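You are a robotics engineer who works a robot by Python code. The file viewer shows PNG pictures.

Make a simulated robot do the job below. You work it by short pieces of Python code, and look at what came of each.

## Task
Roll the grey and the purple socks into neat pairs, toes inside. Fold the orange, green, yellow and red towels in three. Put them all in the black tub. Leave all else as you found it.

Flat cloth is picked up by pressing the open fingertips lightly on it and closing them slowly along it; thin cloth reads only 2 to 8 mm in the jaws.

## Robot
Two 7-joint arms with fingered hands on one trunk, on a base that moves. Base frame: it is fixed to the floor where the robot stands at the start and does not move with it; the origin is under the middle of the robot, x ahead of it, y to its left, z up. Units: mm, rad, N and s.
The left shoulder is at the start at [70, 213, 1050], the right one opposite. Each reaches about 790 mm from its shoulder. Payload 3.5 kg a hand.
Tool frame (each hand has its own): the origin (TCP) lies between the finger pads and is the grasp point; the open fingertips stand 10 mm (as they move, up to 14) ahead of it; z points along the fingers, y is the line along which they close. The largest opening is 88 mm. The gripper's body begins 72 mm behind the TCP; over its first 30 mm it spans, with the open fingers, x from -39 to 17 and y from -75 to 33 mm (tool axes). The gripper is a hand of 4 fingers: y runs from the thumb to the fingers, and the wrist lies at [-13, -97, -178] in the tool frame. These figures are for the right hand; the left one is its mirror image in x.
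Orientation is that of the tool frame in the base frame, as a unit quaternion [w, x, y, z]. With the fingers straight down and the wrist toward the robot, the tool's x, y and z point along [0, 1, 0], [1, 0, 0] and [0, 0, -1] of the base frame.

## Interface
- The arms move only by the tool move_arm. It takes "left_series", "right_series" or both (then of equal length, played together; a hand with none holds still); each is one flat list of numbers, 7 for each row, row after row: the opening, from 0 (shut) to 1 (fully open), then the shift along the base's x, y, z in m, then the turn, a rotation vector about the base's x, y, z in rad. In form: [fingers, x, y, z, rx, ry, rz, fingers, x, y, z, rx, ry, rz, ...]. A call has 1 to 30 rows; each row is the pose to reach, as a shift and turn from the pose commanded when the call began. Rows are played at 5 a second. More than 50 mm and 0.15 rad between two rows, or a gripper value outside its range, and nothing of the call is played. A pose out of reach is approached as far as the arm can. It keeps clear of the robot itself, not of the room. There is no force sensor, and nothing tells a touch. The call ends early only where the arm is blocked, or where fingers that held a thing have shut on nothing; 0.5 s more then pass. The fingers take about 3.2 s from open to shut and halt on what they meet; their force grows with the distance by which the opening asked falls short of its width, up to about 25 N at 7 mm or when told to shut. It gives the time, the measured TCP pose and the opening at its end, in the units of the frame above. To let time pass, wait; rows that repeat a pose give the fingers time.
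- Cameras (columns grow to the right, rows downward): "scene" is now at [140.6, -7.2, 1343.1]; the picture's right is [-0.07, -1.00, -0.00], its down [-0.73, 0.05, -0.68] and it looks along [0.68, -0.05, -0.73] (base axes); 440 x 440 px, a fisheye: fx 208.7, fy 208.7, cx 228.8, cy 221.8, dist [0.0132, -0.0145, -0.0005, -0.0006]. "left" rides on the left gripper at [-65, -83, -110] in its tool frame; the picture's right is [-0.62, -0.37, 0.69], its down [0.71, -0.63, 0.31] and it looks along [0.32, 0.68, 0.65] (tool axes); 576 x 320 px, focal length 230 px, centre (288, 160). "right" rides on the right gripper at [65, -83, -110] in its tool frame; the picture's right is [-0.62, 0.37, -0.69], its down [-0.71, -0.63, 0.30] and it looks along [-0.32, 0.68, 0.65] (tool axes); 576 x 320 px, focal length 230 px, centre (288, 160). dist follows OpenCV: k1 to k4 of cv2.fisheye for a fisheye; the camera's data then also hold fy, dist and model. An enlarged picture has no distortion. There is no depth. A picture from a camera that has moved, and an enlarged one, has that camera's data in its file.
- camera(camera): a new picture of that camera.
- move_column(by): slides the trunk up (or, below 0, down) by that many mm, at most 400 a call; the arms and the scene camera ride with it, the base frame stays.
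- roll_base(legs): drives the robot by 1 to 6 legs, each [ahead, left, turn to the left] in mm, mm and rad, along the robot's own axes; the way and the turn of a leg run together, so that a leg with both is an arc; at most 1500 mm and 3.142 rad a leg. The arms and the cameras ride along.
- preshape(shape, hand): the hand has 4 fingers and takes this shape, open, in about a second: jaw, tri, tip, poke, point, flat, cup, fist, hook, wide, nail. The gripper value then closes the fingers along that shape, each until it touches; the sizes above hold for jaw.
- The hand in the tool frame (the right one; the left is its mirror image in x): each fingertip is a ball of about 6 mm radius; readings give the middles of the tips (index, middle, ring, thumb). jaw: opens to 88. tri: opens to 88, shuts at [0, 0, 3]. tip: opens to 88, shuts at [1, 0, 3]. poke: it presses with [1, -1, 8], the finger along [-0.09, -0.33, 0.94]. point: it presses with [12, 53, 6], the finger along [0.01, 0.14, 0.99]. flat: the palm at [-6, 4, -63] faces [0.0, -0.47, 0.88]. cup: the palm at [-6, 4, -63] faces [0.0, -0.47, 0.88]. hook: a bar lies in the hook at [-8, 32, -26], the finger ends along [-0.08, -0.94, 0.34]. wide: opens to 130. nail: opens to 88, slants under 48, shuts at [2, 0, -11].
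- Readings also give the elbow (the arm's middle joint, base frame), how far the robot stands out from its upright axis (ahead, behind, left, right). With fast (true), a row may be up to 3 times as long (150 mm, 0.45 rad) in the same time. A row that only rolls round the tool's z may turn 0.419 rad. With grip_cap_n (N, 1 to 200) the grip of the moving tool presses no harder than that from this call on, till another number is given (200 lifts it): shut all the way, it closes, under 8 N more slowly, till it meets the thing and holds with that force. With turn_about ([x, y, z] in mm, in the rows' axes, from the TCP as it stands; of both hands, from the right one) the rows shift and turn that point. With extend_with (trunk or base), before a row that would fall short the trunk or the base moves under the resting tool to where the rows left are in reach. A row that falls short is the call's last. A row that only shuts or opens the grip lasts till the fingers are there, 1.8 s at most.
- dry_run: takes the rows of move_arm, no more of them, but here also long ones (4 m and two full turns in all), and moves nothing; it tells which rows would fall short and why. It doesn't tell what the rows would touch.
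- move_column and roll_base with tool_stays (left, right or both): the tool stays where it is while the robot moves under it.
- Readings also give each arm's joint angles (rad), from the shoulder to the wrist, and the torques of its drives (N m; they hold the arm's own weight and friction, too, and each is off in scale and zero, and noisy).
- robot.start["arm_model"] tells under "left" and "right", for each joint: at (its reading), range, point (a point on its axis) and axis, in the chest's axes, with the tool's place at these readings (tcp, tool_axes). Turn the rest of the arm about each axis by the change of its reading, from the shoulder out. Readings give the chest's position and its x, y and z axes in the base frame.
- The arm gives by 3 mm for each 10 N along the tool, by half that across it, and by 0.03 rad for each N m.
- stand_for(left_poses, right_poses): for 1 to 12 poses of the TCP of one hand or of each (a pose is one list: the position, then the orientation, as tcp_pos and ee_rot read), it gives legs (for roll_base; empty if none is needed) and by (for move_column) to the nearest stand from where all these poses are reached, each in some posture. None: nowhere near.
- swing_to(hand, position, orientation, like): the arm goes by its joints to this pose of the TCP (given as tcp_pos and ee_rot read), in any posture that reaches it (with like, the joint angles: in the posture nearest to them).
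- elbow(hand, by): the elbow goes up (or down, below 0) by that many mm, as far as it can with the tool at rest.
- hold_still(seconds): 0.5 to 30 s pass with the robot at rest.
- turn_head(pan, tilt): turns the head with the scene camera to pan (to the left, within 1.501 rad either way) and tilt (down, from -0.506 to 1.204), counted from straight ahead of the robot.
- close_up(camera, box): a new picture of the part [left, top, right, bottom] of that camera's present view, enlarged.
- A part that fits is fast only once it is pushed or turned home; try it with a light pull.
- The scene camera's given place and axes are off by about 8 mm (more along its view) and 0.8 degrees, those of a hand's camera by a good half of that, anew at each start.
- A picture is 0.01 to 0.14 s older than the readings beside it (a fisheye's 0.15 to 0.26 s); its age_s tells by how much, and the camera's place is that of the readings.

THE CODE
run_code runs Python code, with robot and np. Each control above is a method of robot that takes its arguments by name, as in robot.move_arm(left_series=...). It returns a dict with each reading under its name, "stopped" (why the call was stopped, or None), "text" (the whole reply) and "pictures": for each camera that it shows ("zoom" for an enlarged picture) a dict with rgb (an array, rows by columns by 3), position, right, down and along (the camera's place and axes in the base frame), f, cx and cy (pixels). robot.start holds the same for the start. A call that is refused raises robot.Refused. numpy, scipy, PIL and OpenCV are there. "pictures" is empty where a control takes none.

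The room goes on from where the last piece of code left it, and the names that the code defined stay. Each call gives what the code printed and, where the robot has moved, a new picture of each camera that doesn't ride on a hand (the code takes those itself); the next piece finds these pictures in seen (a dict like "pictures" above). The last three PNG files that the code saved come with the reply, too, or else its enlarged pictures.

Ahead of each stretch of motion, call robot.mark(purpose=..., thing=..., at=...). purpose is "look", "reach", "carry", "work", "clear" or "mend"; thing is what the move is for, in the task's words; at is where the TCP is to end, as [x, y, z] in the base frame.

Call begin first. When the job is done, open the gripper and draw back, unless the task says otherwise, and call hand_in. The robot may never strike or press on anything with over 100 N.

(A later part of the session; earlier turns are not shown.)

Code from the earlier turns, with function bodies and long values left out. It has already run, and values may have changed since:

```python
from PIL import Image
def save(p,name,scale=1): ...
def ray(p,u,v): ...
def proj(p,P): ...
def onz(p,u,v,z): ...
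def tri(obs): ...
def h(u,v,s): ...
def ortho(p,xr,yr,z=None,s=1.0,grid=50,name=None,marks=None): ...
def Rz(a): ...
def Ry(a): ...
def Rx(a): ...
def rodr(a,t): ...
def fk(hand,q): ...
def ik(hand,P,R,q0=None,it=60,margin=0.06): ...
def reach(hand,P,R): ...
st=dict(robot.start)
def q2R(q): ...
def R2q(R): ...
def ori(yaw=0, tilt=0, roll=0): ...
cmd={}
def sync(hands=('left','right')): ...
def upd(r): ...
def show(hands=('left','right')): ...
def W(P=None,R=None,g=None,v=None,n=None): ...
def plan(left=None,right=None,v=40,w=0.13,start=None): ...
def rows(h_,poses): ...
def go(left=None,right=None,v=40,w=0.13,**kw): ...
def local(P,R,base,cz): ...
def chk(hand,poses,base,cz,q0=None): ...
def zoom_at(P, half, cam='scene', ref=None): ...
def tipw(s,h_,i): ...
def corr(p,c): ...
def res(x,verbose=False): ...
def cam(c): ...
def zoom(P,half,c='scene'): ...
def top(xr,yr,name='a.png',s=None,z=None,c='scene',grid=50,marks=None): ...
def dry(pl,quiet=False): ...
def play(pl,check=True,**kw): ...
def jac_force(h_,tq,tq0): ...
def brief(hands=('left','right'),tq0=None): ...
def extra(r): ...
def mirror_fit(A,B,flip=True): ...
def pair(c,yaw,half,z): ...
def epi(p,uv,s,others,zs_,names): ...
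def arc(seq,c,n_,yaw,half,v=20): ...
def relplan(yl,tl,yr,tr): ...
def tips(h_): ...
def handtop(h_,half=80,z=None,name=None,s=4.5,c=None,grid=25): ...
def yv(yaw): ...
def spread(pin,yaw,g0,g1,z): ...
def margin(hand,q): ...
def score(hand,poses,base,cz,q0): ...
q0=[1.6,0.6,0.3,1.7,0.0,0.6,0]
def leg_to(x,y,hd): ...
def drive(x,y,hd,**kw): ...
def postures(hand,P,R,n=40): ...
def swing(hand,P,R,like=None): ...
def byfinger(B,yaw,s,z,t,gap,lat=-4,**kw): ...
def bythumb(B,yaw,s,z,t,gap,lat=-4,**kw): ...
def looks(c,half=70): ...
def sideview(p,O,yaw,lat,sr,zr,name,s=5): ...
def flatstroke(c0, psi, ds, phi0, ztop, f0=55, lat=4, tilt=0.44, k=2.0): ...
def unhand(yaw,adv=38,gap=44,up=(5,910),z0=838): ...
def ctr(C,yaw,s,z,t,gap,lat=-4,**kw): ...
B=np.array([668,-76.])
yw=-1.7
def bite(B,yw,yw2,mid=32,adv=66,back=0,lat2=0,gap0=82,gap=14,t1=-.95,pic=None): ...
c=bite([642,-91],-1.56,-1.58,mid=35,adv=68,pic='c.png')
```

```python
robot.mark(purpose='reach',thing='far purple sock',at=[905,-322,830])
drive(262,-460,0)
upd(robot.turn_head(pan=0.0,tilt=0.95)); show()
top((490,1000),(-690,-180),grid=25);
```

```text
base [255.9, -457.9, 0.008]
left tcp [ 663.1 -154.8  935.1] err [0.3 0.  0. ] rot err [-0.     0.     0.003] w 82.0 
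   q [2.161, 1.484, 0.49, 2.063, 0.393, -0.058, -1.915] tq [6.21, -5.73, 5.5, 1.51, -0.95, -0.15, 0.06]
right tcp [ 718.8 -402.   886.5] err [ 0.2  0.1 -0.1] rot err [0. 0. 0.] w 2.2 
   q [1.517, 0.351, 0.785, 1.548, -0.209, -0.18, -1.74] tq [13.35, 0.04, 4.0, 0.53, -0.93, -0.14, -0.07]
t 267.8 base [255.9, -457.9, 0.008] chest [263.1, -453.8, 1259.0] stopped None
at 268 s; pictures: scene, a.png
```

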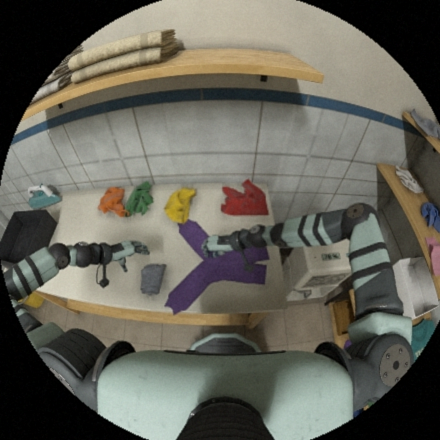

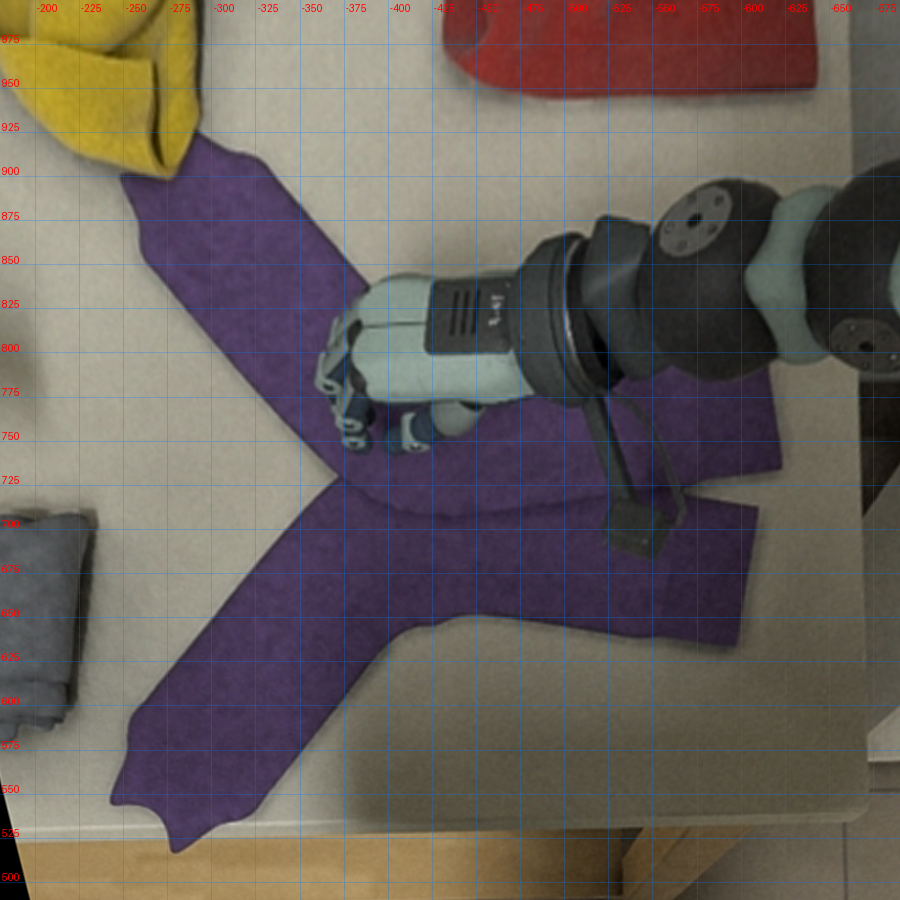

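```python
pl=plan(left=[W([800,-250,945],ori(-.8,.15),.5),W([890,-314,885],ori(-.4,0),.28,v=30)],right=[W([760,-520,900],ori(.2,.15),.2),W([789,-592,875],ori(-.45,0),.28,v=30)])
play(pl); show()
Lc=handtop('left');Rc=handtop('right')
```

```text
left tcp [ 890.4 -314.8  885.1] err [ 0.4 -0.8  0.1] rot err [-0.    -0.     0.006] w 26.2 
   q [1.611, 0.382, 0.836, 1.223, 0.337, 0.082, -1.004] tq [16.43, -0.64, 4.8, -1.82, -0.6, 0.14, 0.1]
right tcp [ 788.4 -592.7  875.1] err [-0.6 -0.7  0.1] rot err [-0.004 -0.    -0.001] w 22.3 
   q [1.389, 0.386, 1.314, 1.569, 1.304, 0.817, 0.094] tq [13.96, 0.38, 3.9, 1.3, 0.3, 0.52, -0.11]
t 271.6 base [255.9, -457.9, 0.008] chest [264.6, -455.3, 1259.2] stopped None
at 272 s; pictures: scene, l.png, r.png
```

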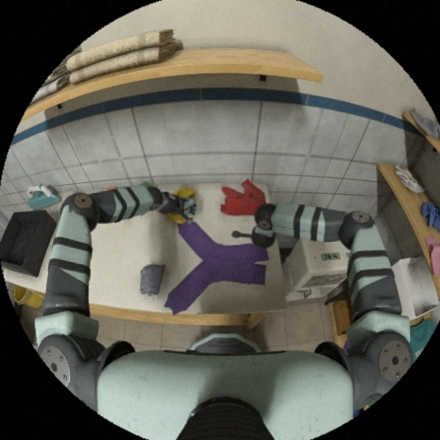

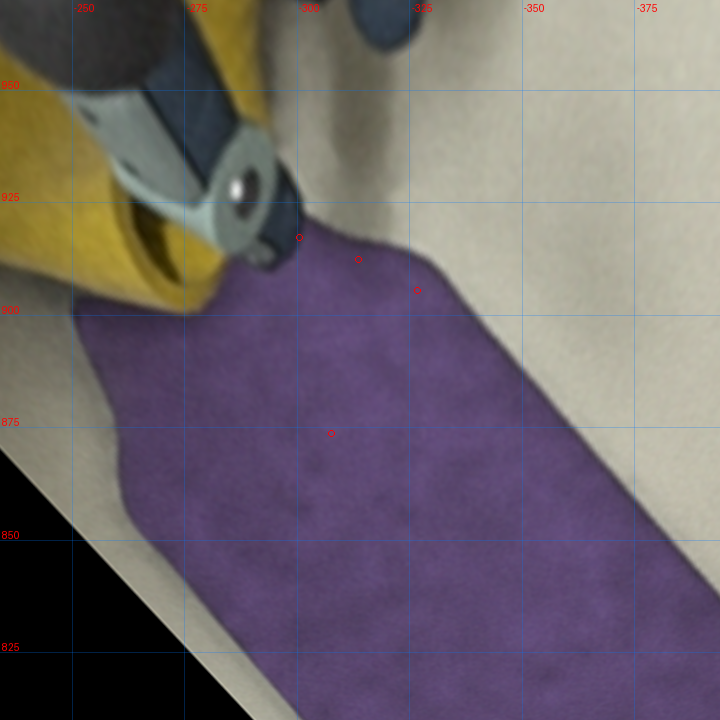

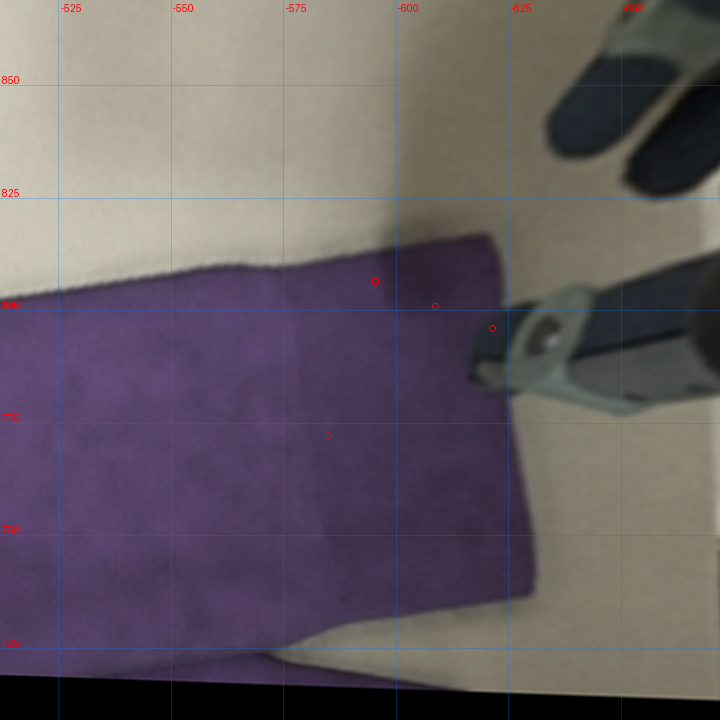

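```python
pL,pR=np.array([891,-315.]),np.array([795,-599.])
go(left=[W([*pL,845],v=20),W([*pL,829],v=8)],right=[W([*pR,845],v=20),W([*pR,828.5],v=8)]); brief()
def settle(hands,want=2.3,lo=1.3,hi=4.2):
    for _ in range(3):
        mv={}
        for h_ in hands:
            e=st[h_+'_tcp_pos'][2]-cmd[h_][0][2]
            if e<lo: mv[h_]=[W(cmd[h_][0]-[0,0,3.0])]
            elif e>hi: mv[h_]=[W(cmd[h_][0]+[0,0,e-want-.5])]
        if not mv: return
        go(**mv); brief(list(mv))
settle(['left','right'])
go(left=[W(g=0,n=5)],right=[W(g=0,n=5)],grip_cap_n=8); brief()
save(cam('left'),'l.png',1.5);save(cam('right'),'r.png',1.5)
```

```text
left cmd z 829.0 err [ 0.8 -1.2  3.6] w 26.8 tips z [2.9 2.8 0.2 1.6] y [ 18.5  17.9  17.6 -19.6] 
right cmd z 828.5 err [ 0.  -0.4  2.6] w 22.9 tips z [5.  2.7 0.  3. ] y [ 17.4  18.2  19.3 -17.9] 
left cmd z 829.0 err [ 0.9 -1.3  2.4] w 11.7 tips z [ 2.7  1.7 -0.3  0.3] y [ 7.8  9.1  6.1 -5. ] 
right cmd z 828.5 err [ 0.  -0.5  0.7] w 12.4 tips z [ 1.7  1.5  0.3 -0.2] y [ 7.9 10.2  6.7 -3.8]
at 275 s; pictures: scene, l.png, r.png
```

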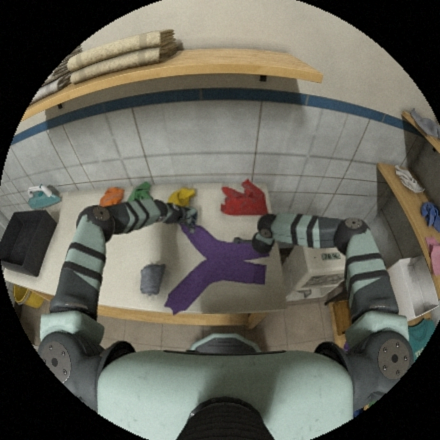

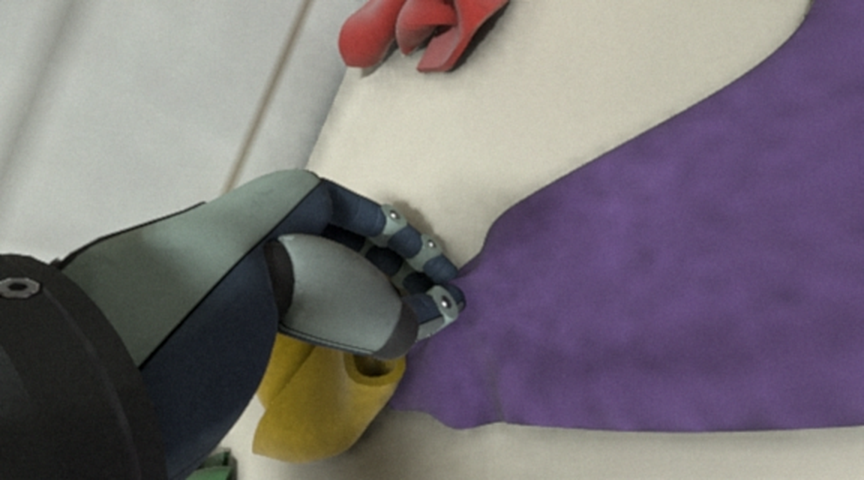

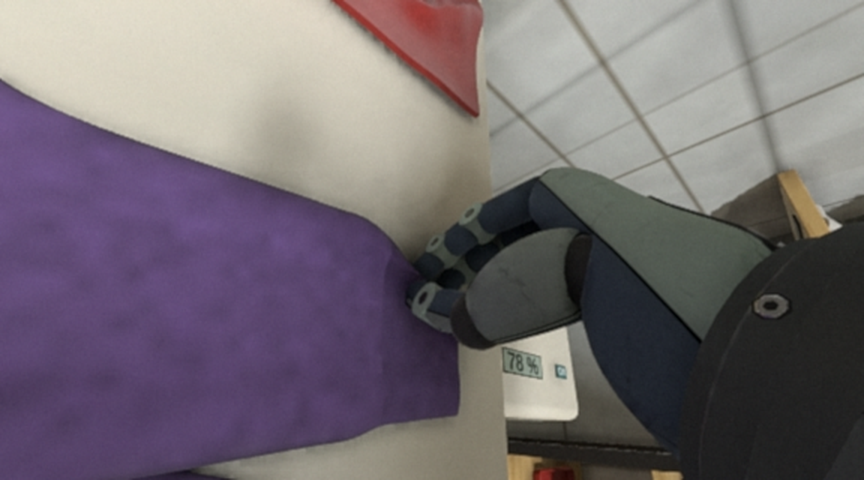

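```python
T=mirror_fit([(926,-292),(901,-248),(733,-623),(813,-613)],[(516,-279),(545,-243),(712,-609),(633,-597)])
gl,gr,heel=T((874,-308)),T((779,-589)),T((712,-400)); cP=(gl+gr)/2
u=(gl-gr)/np.linalg.norm(gl-gr); nP=np.array([u[1],-u[0]]); yawP=np.arctan2(nP[1],nP[0]); print(gl,gr,heel,yawP,(heel-gl)@nP,np.linalg.norm(gl-gr))
robot.mark(purpose='carry',thing='far purple sock',at=[*gl,838])
c0=(pL+pR)/2
def two(seq,v=20):
    Ls=[];Rs=[]
    for c,yaw,half,z,t in seq:
        a,b=pair(np.array(c,float),yaw,half,z); Ls.append(W(a,ori(yaw-.04,t),v=v)); Rs.append(W(b,ori(yaw-.06,t),v=v))
    return Ls,Rs
Ls,Rs=two([(c0+[-14,-8],-.32,146,848,0.03),(c0+[-22,-4],-.28,145,910,.15),([822,-448],-.05,145,968,.35),([842,-432],.28,145,968,.55)],v=22)
go(Ls,Rs); brief()
save(cam('left'),'l.png',1.5);save(cam('right'),'r.png',1.5); save(zoom([800,-430,880],(170,220)),'a.png',2)
```

```text
fit res [2.3 7.1 1.6 3.8]
[ 569.71485114 -296.23819826] [ 666.85273834 -576.50633928] [ 732.41100174 -387.00142087] 0.33363294409199357 124.00196089029954 296.6243415500487
left cmd z 968.0 err [-0.2 -0.1 -0.3] w 5.8 tips z [ 3.6  3.7 -0.3  1.2] y [ 6.9  6.7  3.  -4.9] 
right cmd z 968.0 err [ 0.7 -0.5 -0.2] w 11.2 tips z [ 1.7  2.3 -0.3 -0.2] y [ 7.9  8.9  5.9 -3.8]
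at 279 s; pictures: scene, l.png, r.png, a.png
```

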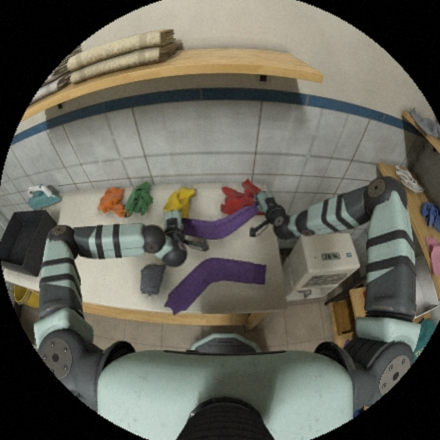

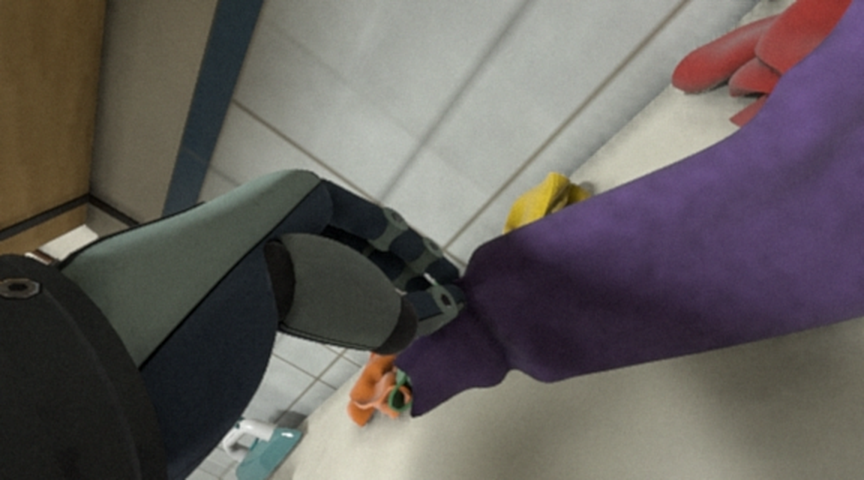

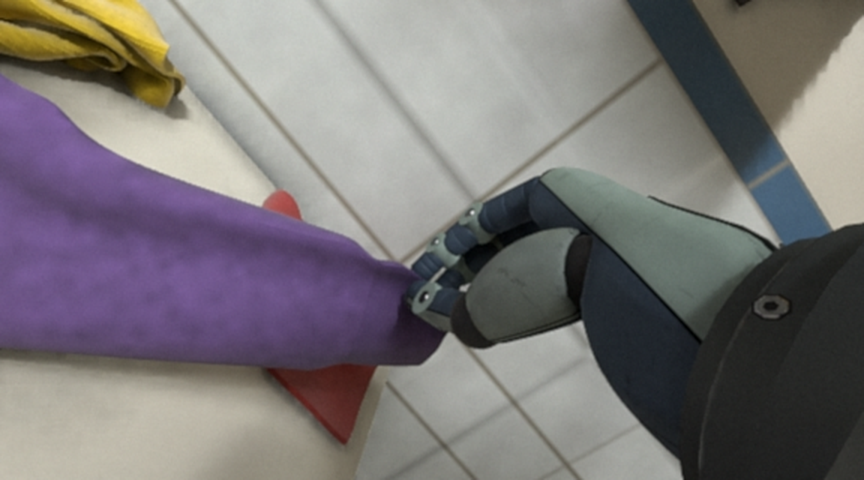

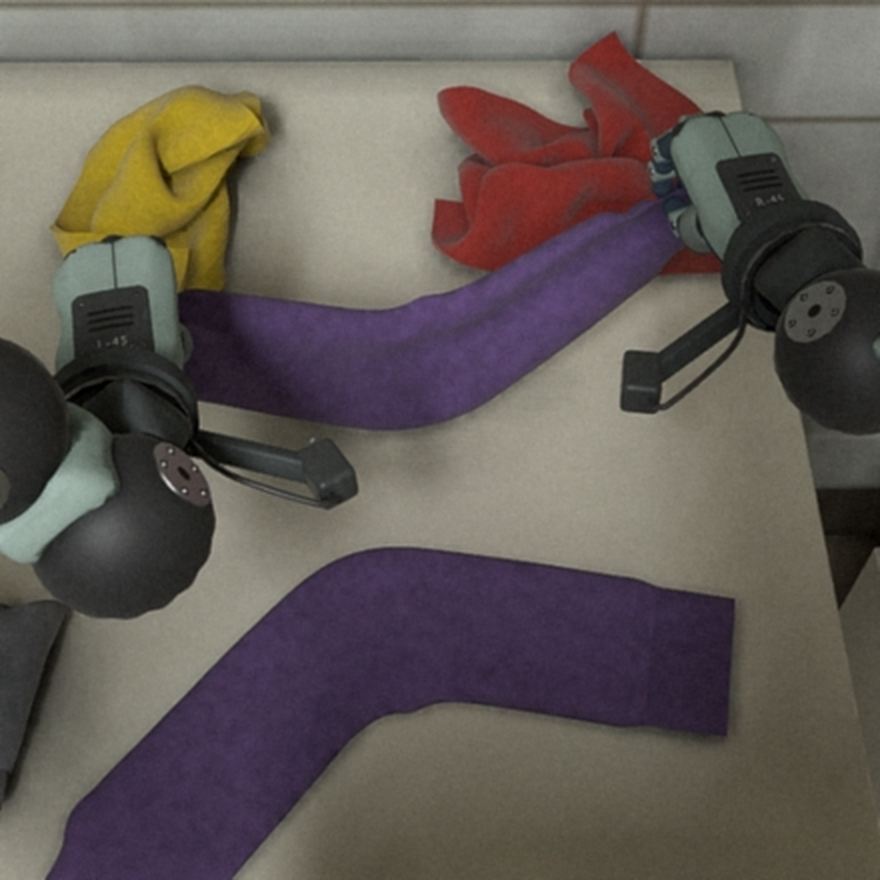

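```python
zs=zoom([800,-430,880],(170,220))
for z in (825,835,845,855): print(onz(zs,*h(400,428,2),z).round())
for z in (910,925,940): print(onz(zs,*h(390,309,2),z).round())
```

```text
[ 822. -414.  825.]
[ 816. -415.  835.]
[ 810. -416.  845.]
[ 804. -416.  855.]
[ 850. -411.  910.]
[ 839. -412.  925.]
[ 828. -413.  940.]
at 279 s; pictures: 568_zoom.png
```

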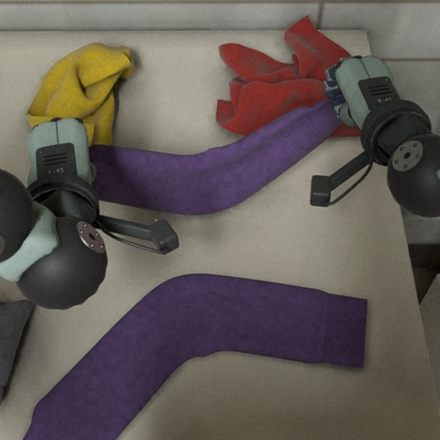

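```python
Ls,Rs=two([([840,-432],.3,145,950,.55),([822,-433],.31,145,936,.55)],v=12)
go(Ls,Rs)
bx,by,bh=st['robot x, y, heading']; drive(bx-100,by,bh); brief()
save(cam('left'),'l.png',1.5);save(cam('right'),'r.png',1.5); save(zoom([720,-430,860],(170,220)),'a.png',2)
```

```text
base [158.9, -453.0, 0.013]
left cmd z 936.2 err [0. 0. 0.] w 5.7 tips z [ 3.6  3.7 -0.3  0.6] y [ 6.9  6.7  3.  -3.8] 
right cmd z 935.5 err [0. 0. 0.] w 11.2 tips z [ 1.7  2.3 -0.3 -0.2] y [ 7.9  8.9  5.9 -3.8]
at 283 s; pictures: scene, l.png, r.png, a.png
```

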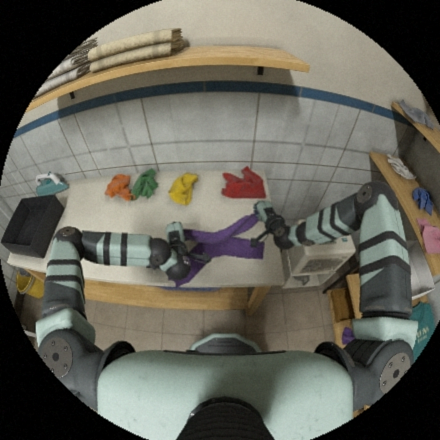

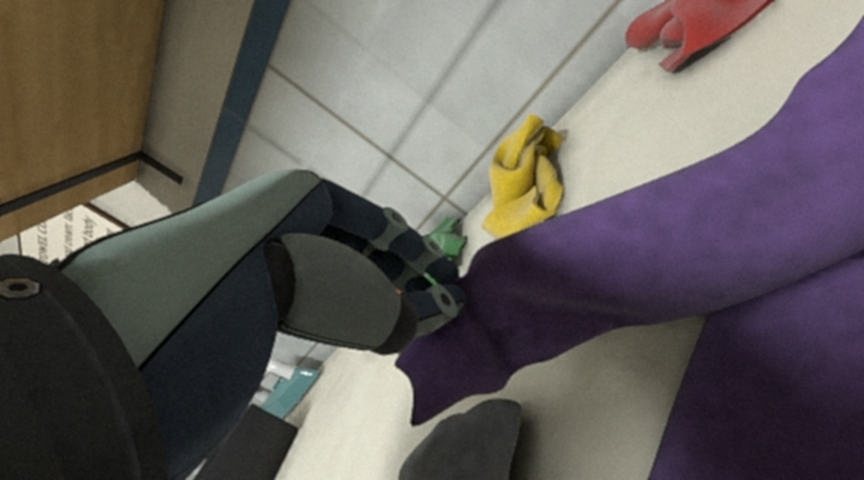

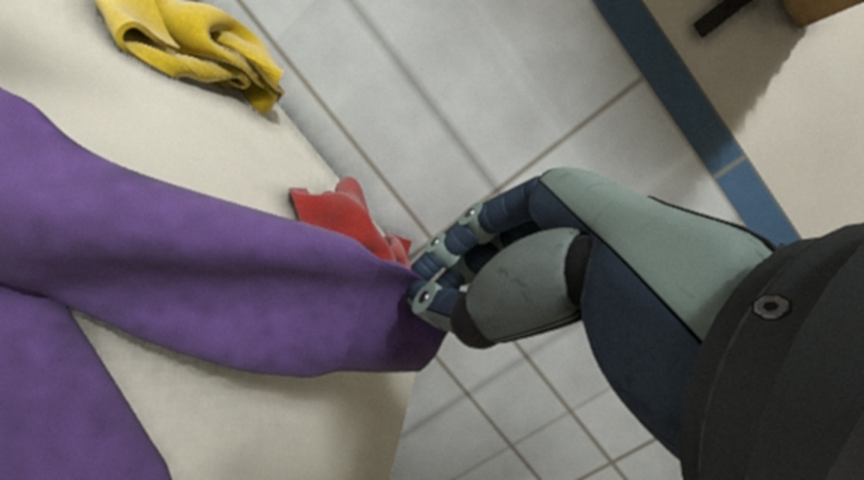

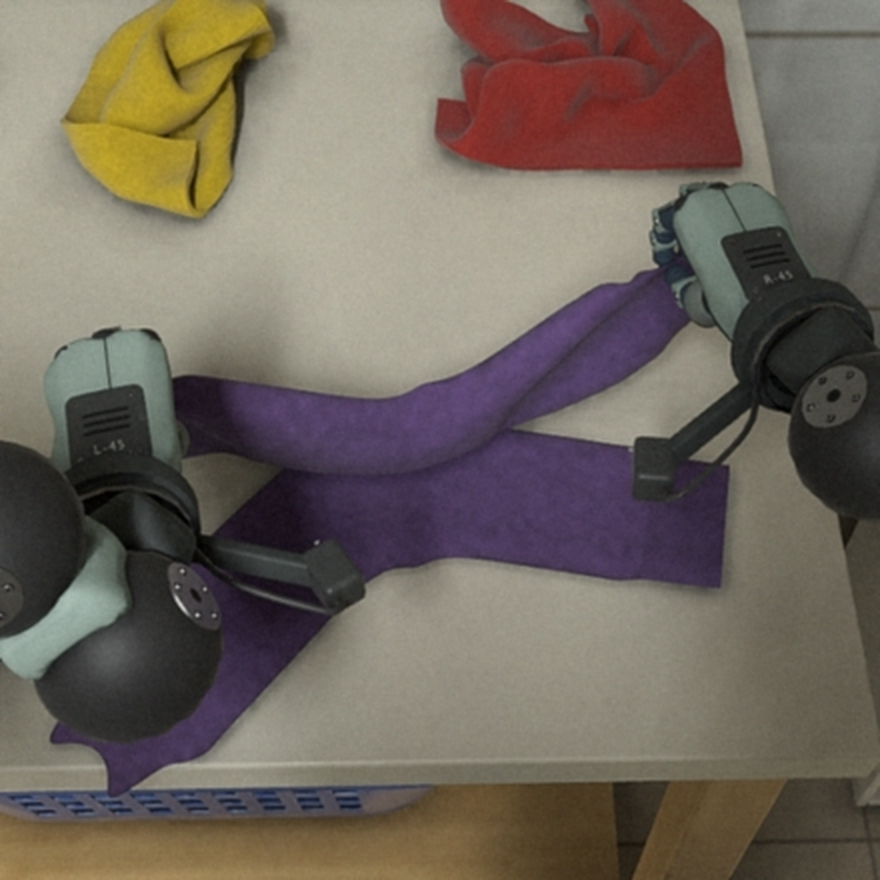

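```python
zs=zoom([720,-430,860],(170,220)); Rc=cam('right'); Lc=cam('left')
epi(zs,[(512,426),(580,397)],2,[Rc],range(820,900,10),['r.png'])
for z in (820,835,850,865,880): print(onz(zs,*h(512,426,2),z).round(),onz(zs,*h(580,397,2),z).round(),onz(zs,*h(380,475,2),z).round())
print(cmd['left'][0],cmd['right'][0])
```

```text
[ 739. -482.  820.] [ 760. -524.  820.] [ 704. -405.  820.]
[ 729. -482.  835.] [ 750. -523.  835.] [ 696. -406.  835.]
[ 720. -481.  850.] [ 740. -521.  850.] [ 687. -407.  850.]
[ 711. -481.  865.] [ 731. -520.  865.] [ 678. -408.  865.]
[ 702. -480.  880.] [ 721. -518.  880.] [ 670. -409.  880.]
[ 676.6 -294.1  936.2] [ 766.6 -570.4  935.5]
at 283 s; pictures: r.png
```

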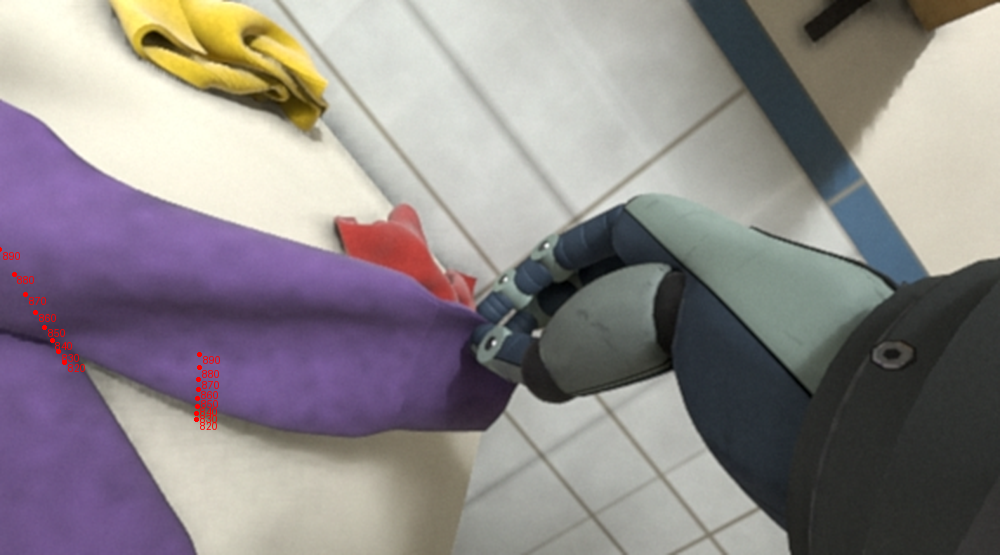

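```python
Ls,Rs=two([(cP+nP*62,yawP,147,918,.65),(cP+nP*28,yawP,148,890,.6),(cP+nP*4,yawP,148,862,.5)],v=12)
go(Ls,Rs); brief()
Pc=[(516,-279),(545,-243),(712,-609),(633,-597),(735,-410),(648,-440),(593,-254),(537,-322)]
save(cam('left'),'l.png',1.5);save(cam('right'),'r.png',1.5); top((490,820),(-660,-200),marks=Pc,z=825);
```

```text
left cmd z 862.0 err [-0.7  0.2  0.8] w 5.7 tips z [ 3.6  3.7 -0.3  0.6] y [ 6.9  6.7  3.  -3.8] 
right cmd z 862.0 err [-0.   0.5  0.2] w 11.2 tips z [ 1.7  2.3 -0.3 -0.2] y [ 7.9  8.9  5.9 -3.8]
at 286 s; pictures: scene, l.png, r.png, a.png
```

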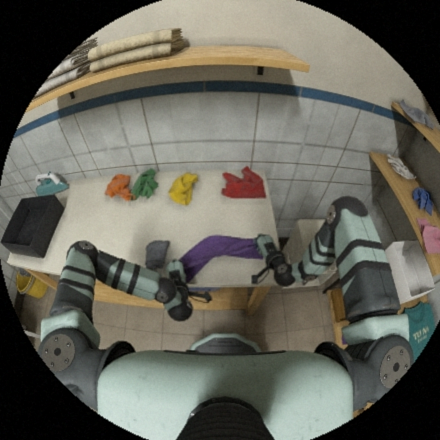

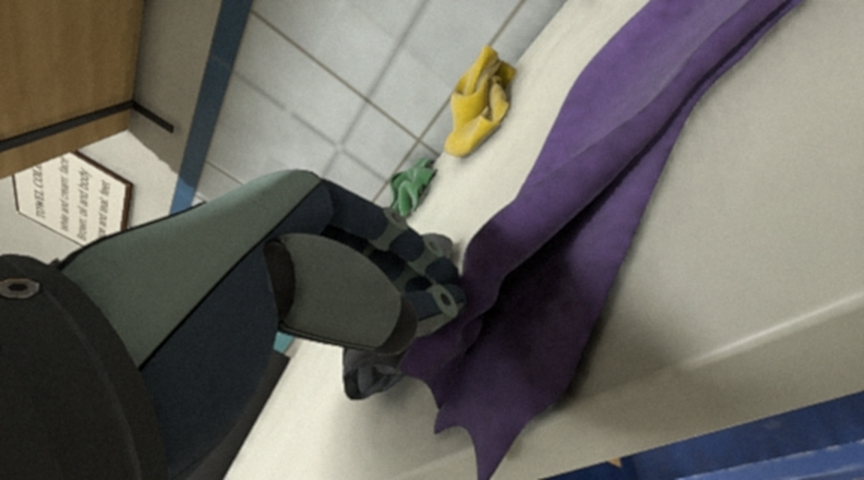

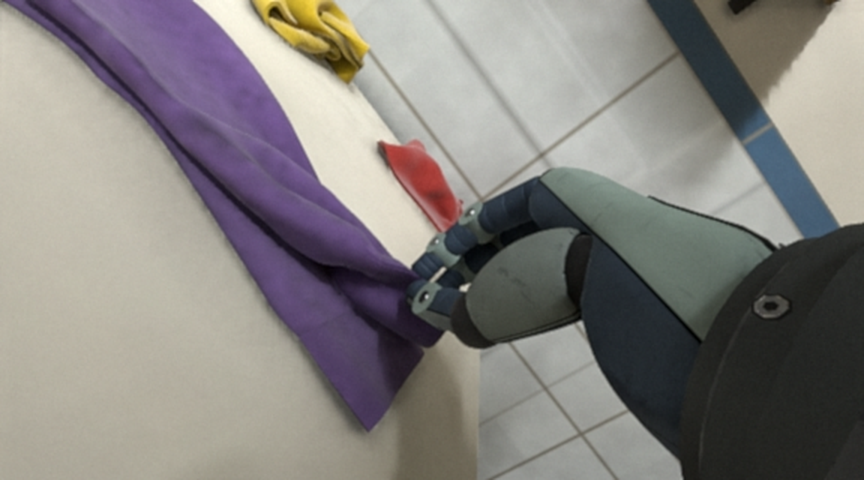

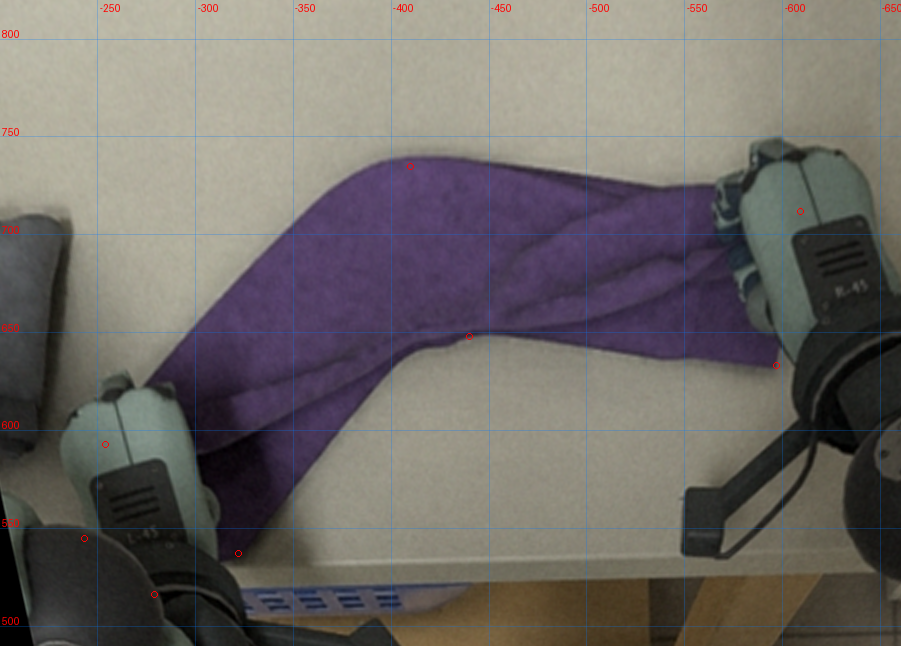

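```python
Ls,Rs=two([(cP-nP*10,yawP,149,850,.5),(cP-nP*22,yawP,149,840,.5)],v=8)
go(Ls,Rs); brief()
save(cam('left'),'l.png',1.5);save(cam('right'),'r.png',1.5); top((490,820),(-660,-200),marks=Pc,z=825);
```

```text
left cmd z 840.0 err [-0.6 -0.2  0.4] w 5.5 tips z [ 3.6  3.7 -0.3  0.6] y [ 6.9  6.7  3.  -3.8] 
right cmd z 840.0 err [0.  0.1 0.2] w 11.2 tips z [ 1.7  2.3 -0.3 -0.2] y [ 7.9  8.9  5.9 -3.8]
at 287 s; pictures: scene, l.png, r.png, a.png
```

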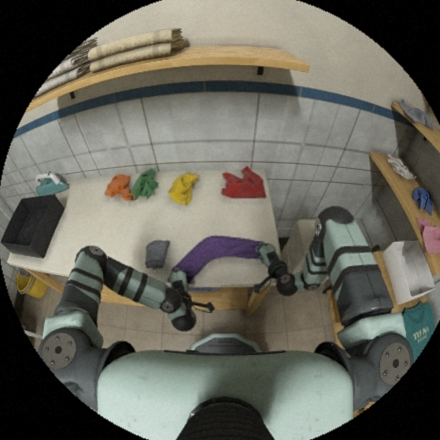

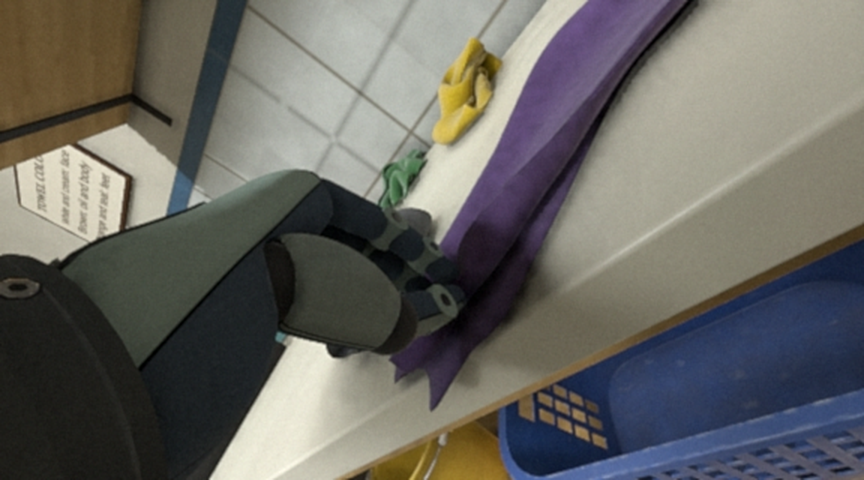

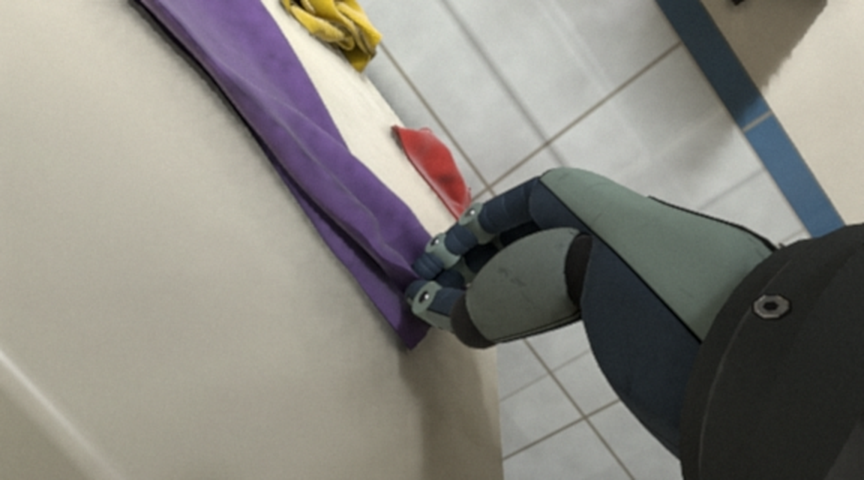

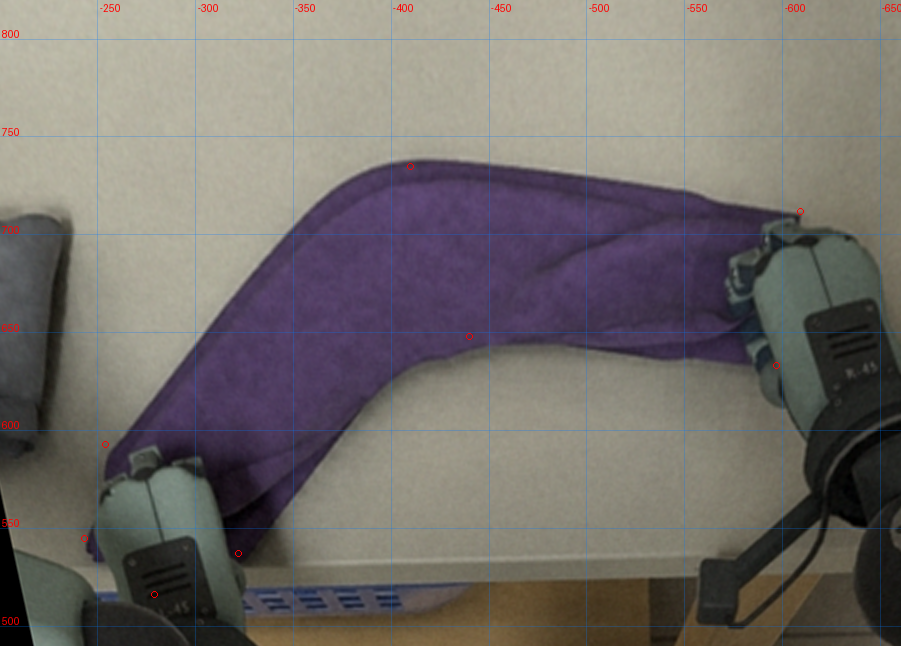

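```python
robot.mark(purpose='clear',thing='far purple sock',at=[600,-270,920])
a,b=cmd['left'][0].copy(),cmd['right'][0].copy(); n3=np.r_[nP,0]
go(left=[W(a+n3*4+[0,0,-2],g=.08),W(a+n3*0+[0,0,3],g=.35,n=3),W(a+n3*10+[0,0,35],ori(.3,.3),v=15),W([610,-265,925],ori(.2,.05),.15,v=25)],
   right=[W(b+n3*4+[0,0,-2],g=.12),W(b+n3*0+[0,0,3],g=.4,n=3),W(b+n3*10+[0,0,35],ori(.25,.3),v=15),W([690,-610,925],ori(.1,.05),.15,v=25)]); brief()
save(cam('left'),'l.png',1.5);save(cam('right'),'r.png',1.5); top((490,820),(-660,-200),marks=Pc,z=825);
```

```text
left cmd z 925.0 err [ 0.  -0.7  0.6] w 14.8 tips z [2.9 3.1 0.2 1.8] y [ 13.   13.5  13.  -13.8] 
right cmd z 925.0 err [-0.6  0.4  0.5] w 13.9 tips z [3.5 3.6 0.5 2.7] y [ 12.5  13.1  12.4 -13.2]
at 291 s; pictures: scene, l.png, r.png, a.png
```

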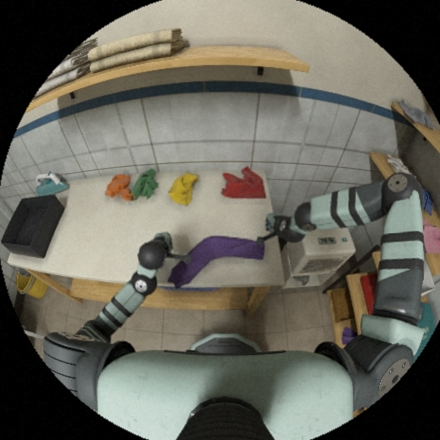

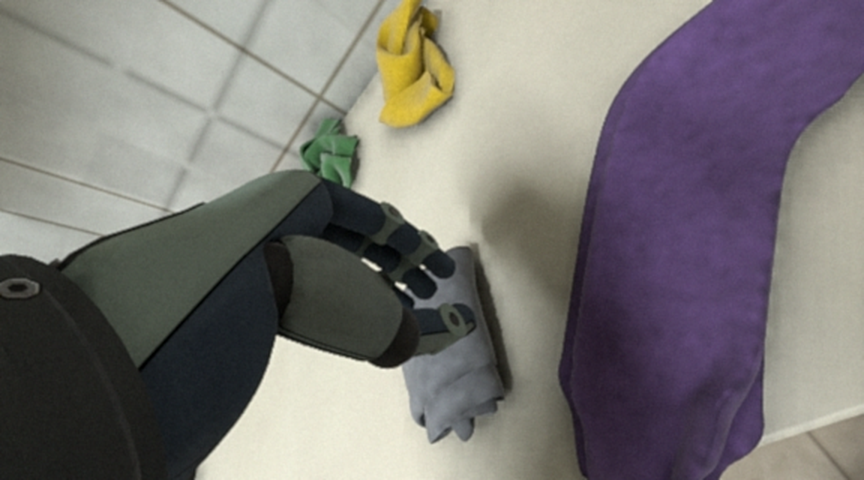

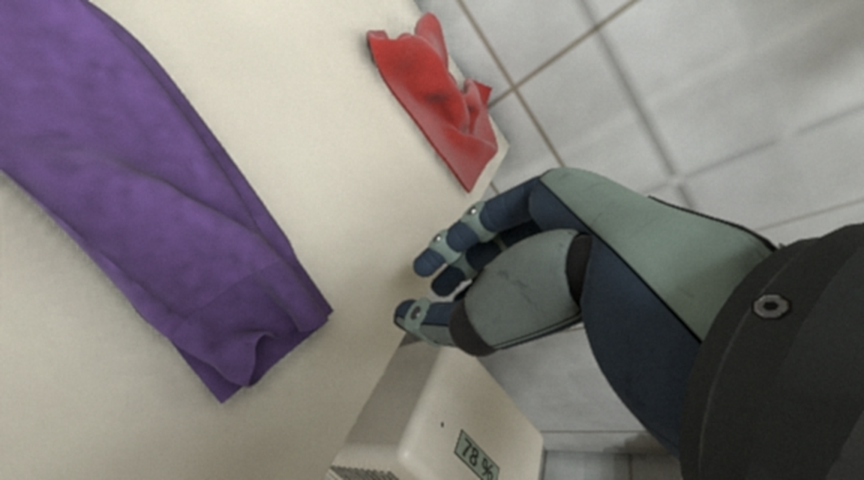

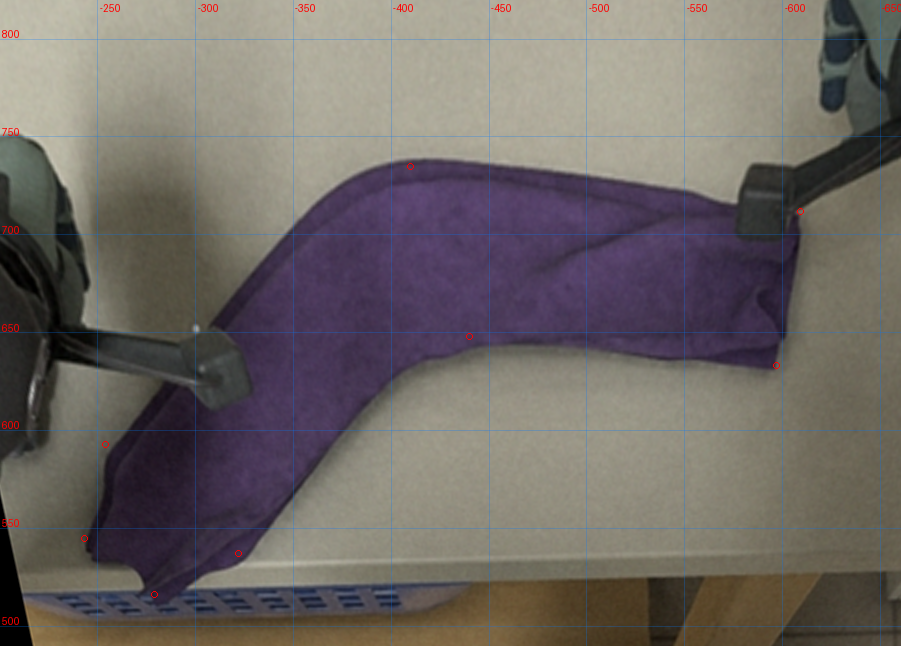

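```python
pathP=[((556,-282),-.7),((625,-340),-.75),((680,-400),-1.2),((688,-480),-1.6),((675,-590),-1.69)]
posesP=[]
for i,(p,yw) in enumerate(pathP):
    for t in ((.35,-.3,-1.1) if i%2==0 else (-1.1,-.3,.35)): posesP.append((np.r_[p,845],ori(yw,t)))
posesP=posesP[1:]
qr=[1.6,-.2,-.3,1.3,0,.3,-1.0]
def scoreR(base,cz):
    best=9
    for s in (qr,st['right_joint angles'],[1.5,.3,.8,1.5,-.2,-.2,-1.7]):
        p,r=local([672,-582,830],ori(1.1,.2),base,cz); q,e=ik('right',p,r,s,it=60,margin=.1); best=min(best,e)
    return best
for hd in (-.2,-.35,-.5):
    print('hd',hd)
    for bx in (190,150,110):
        print(bx,['%.2f/%.2f'%(min(score('left',posesP,[bx,by,hd],1260,s_) for s_ in ([1.3,1.7,.45,1.95,-.3,-.3,-1.8],q0)),scoreR([bx,by,hd],1260)) for by in (-460,-520,-580,-640)])
```

```text
hd -0.2
190 ['1.06/0.00', '1.23/0.00', '1.11/0.00', '0.00/0.00']
150 ['1.19/0.00', '1.18/0.00', '1.15/0.00', '0.04/0.00']
110 ['1.10/0.00', '1.10/0.00', '1.06/0.00', '1.24/0.00']
hd -0.35
190 ['1.24/0.00', '1.11/0.00', '0.00/0.00', '0.00/0.00']
150 ['1.24/0.00', '1.15/0.00', '0.03/0.00', '0.00/0.00']
110 ['1.34/0.00', '1.44/0.00', '1.18/0.03', '0.00/0.14']
hd -0.5
190 ['1.12/0.00', '0.00/0.00', '0.00/0.00', '0.00/0.03']
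150 ['1.32/0.00', '0.03/0.00', '0.00/0.05', '0.00/0.17']
110 ['1.33/0.10', '1.13/0.14', '0.00/0.23', '0.00/0.34']
at 291 s; pictures: none, as the robot has not moved
```

```python
import inspect
print(cmd)
p=cam('scene'); save(p,'s.png',2)
```

```text
{'left': [array([ 610., -265.,  925.]), array([[-1.98669331e-01,  9.78841750e-01,  4.89829134e-02],
       [ 9.80066578e-01,  1.98421046e-01,  9.92932811e-03],
       [-1.27325951e-17,  4.99791693e-02, -9.98750260e-01]]), 0.15], 'right': [array([ 690., -610.,  925.]), array([[-9.98334166e-02,  9.93760669e-01,  4.97294816e-02],
       [ 9.95004165e-01,  9.97086509e-02,  4.98959123e-03],
       [-1.12100989e-17,  4.99791693e-02, -9.98750260e-01]]), 0.15000000000000002]}
at 291 s; pictures: s.png
```

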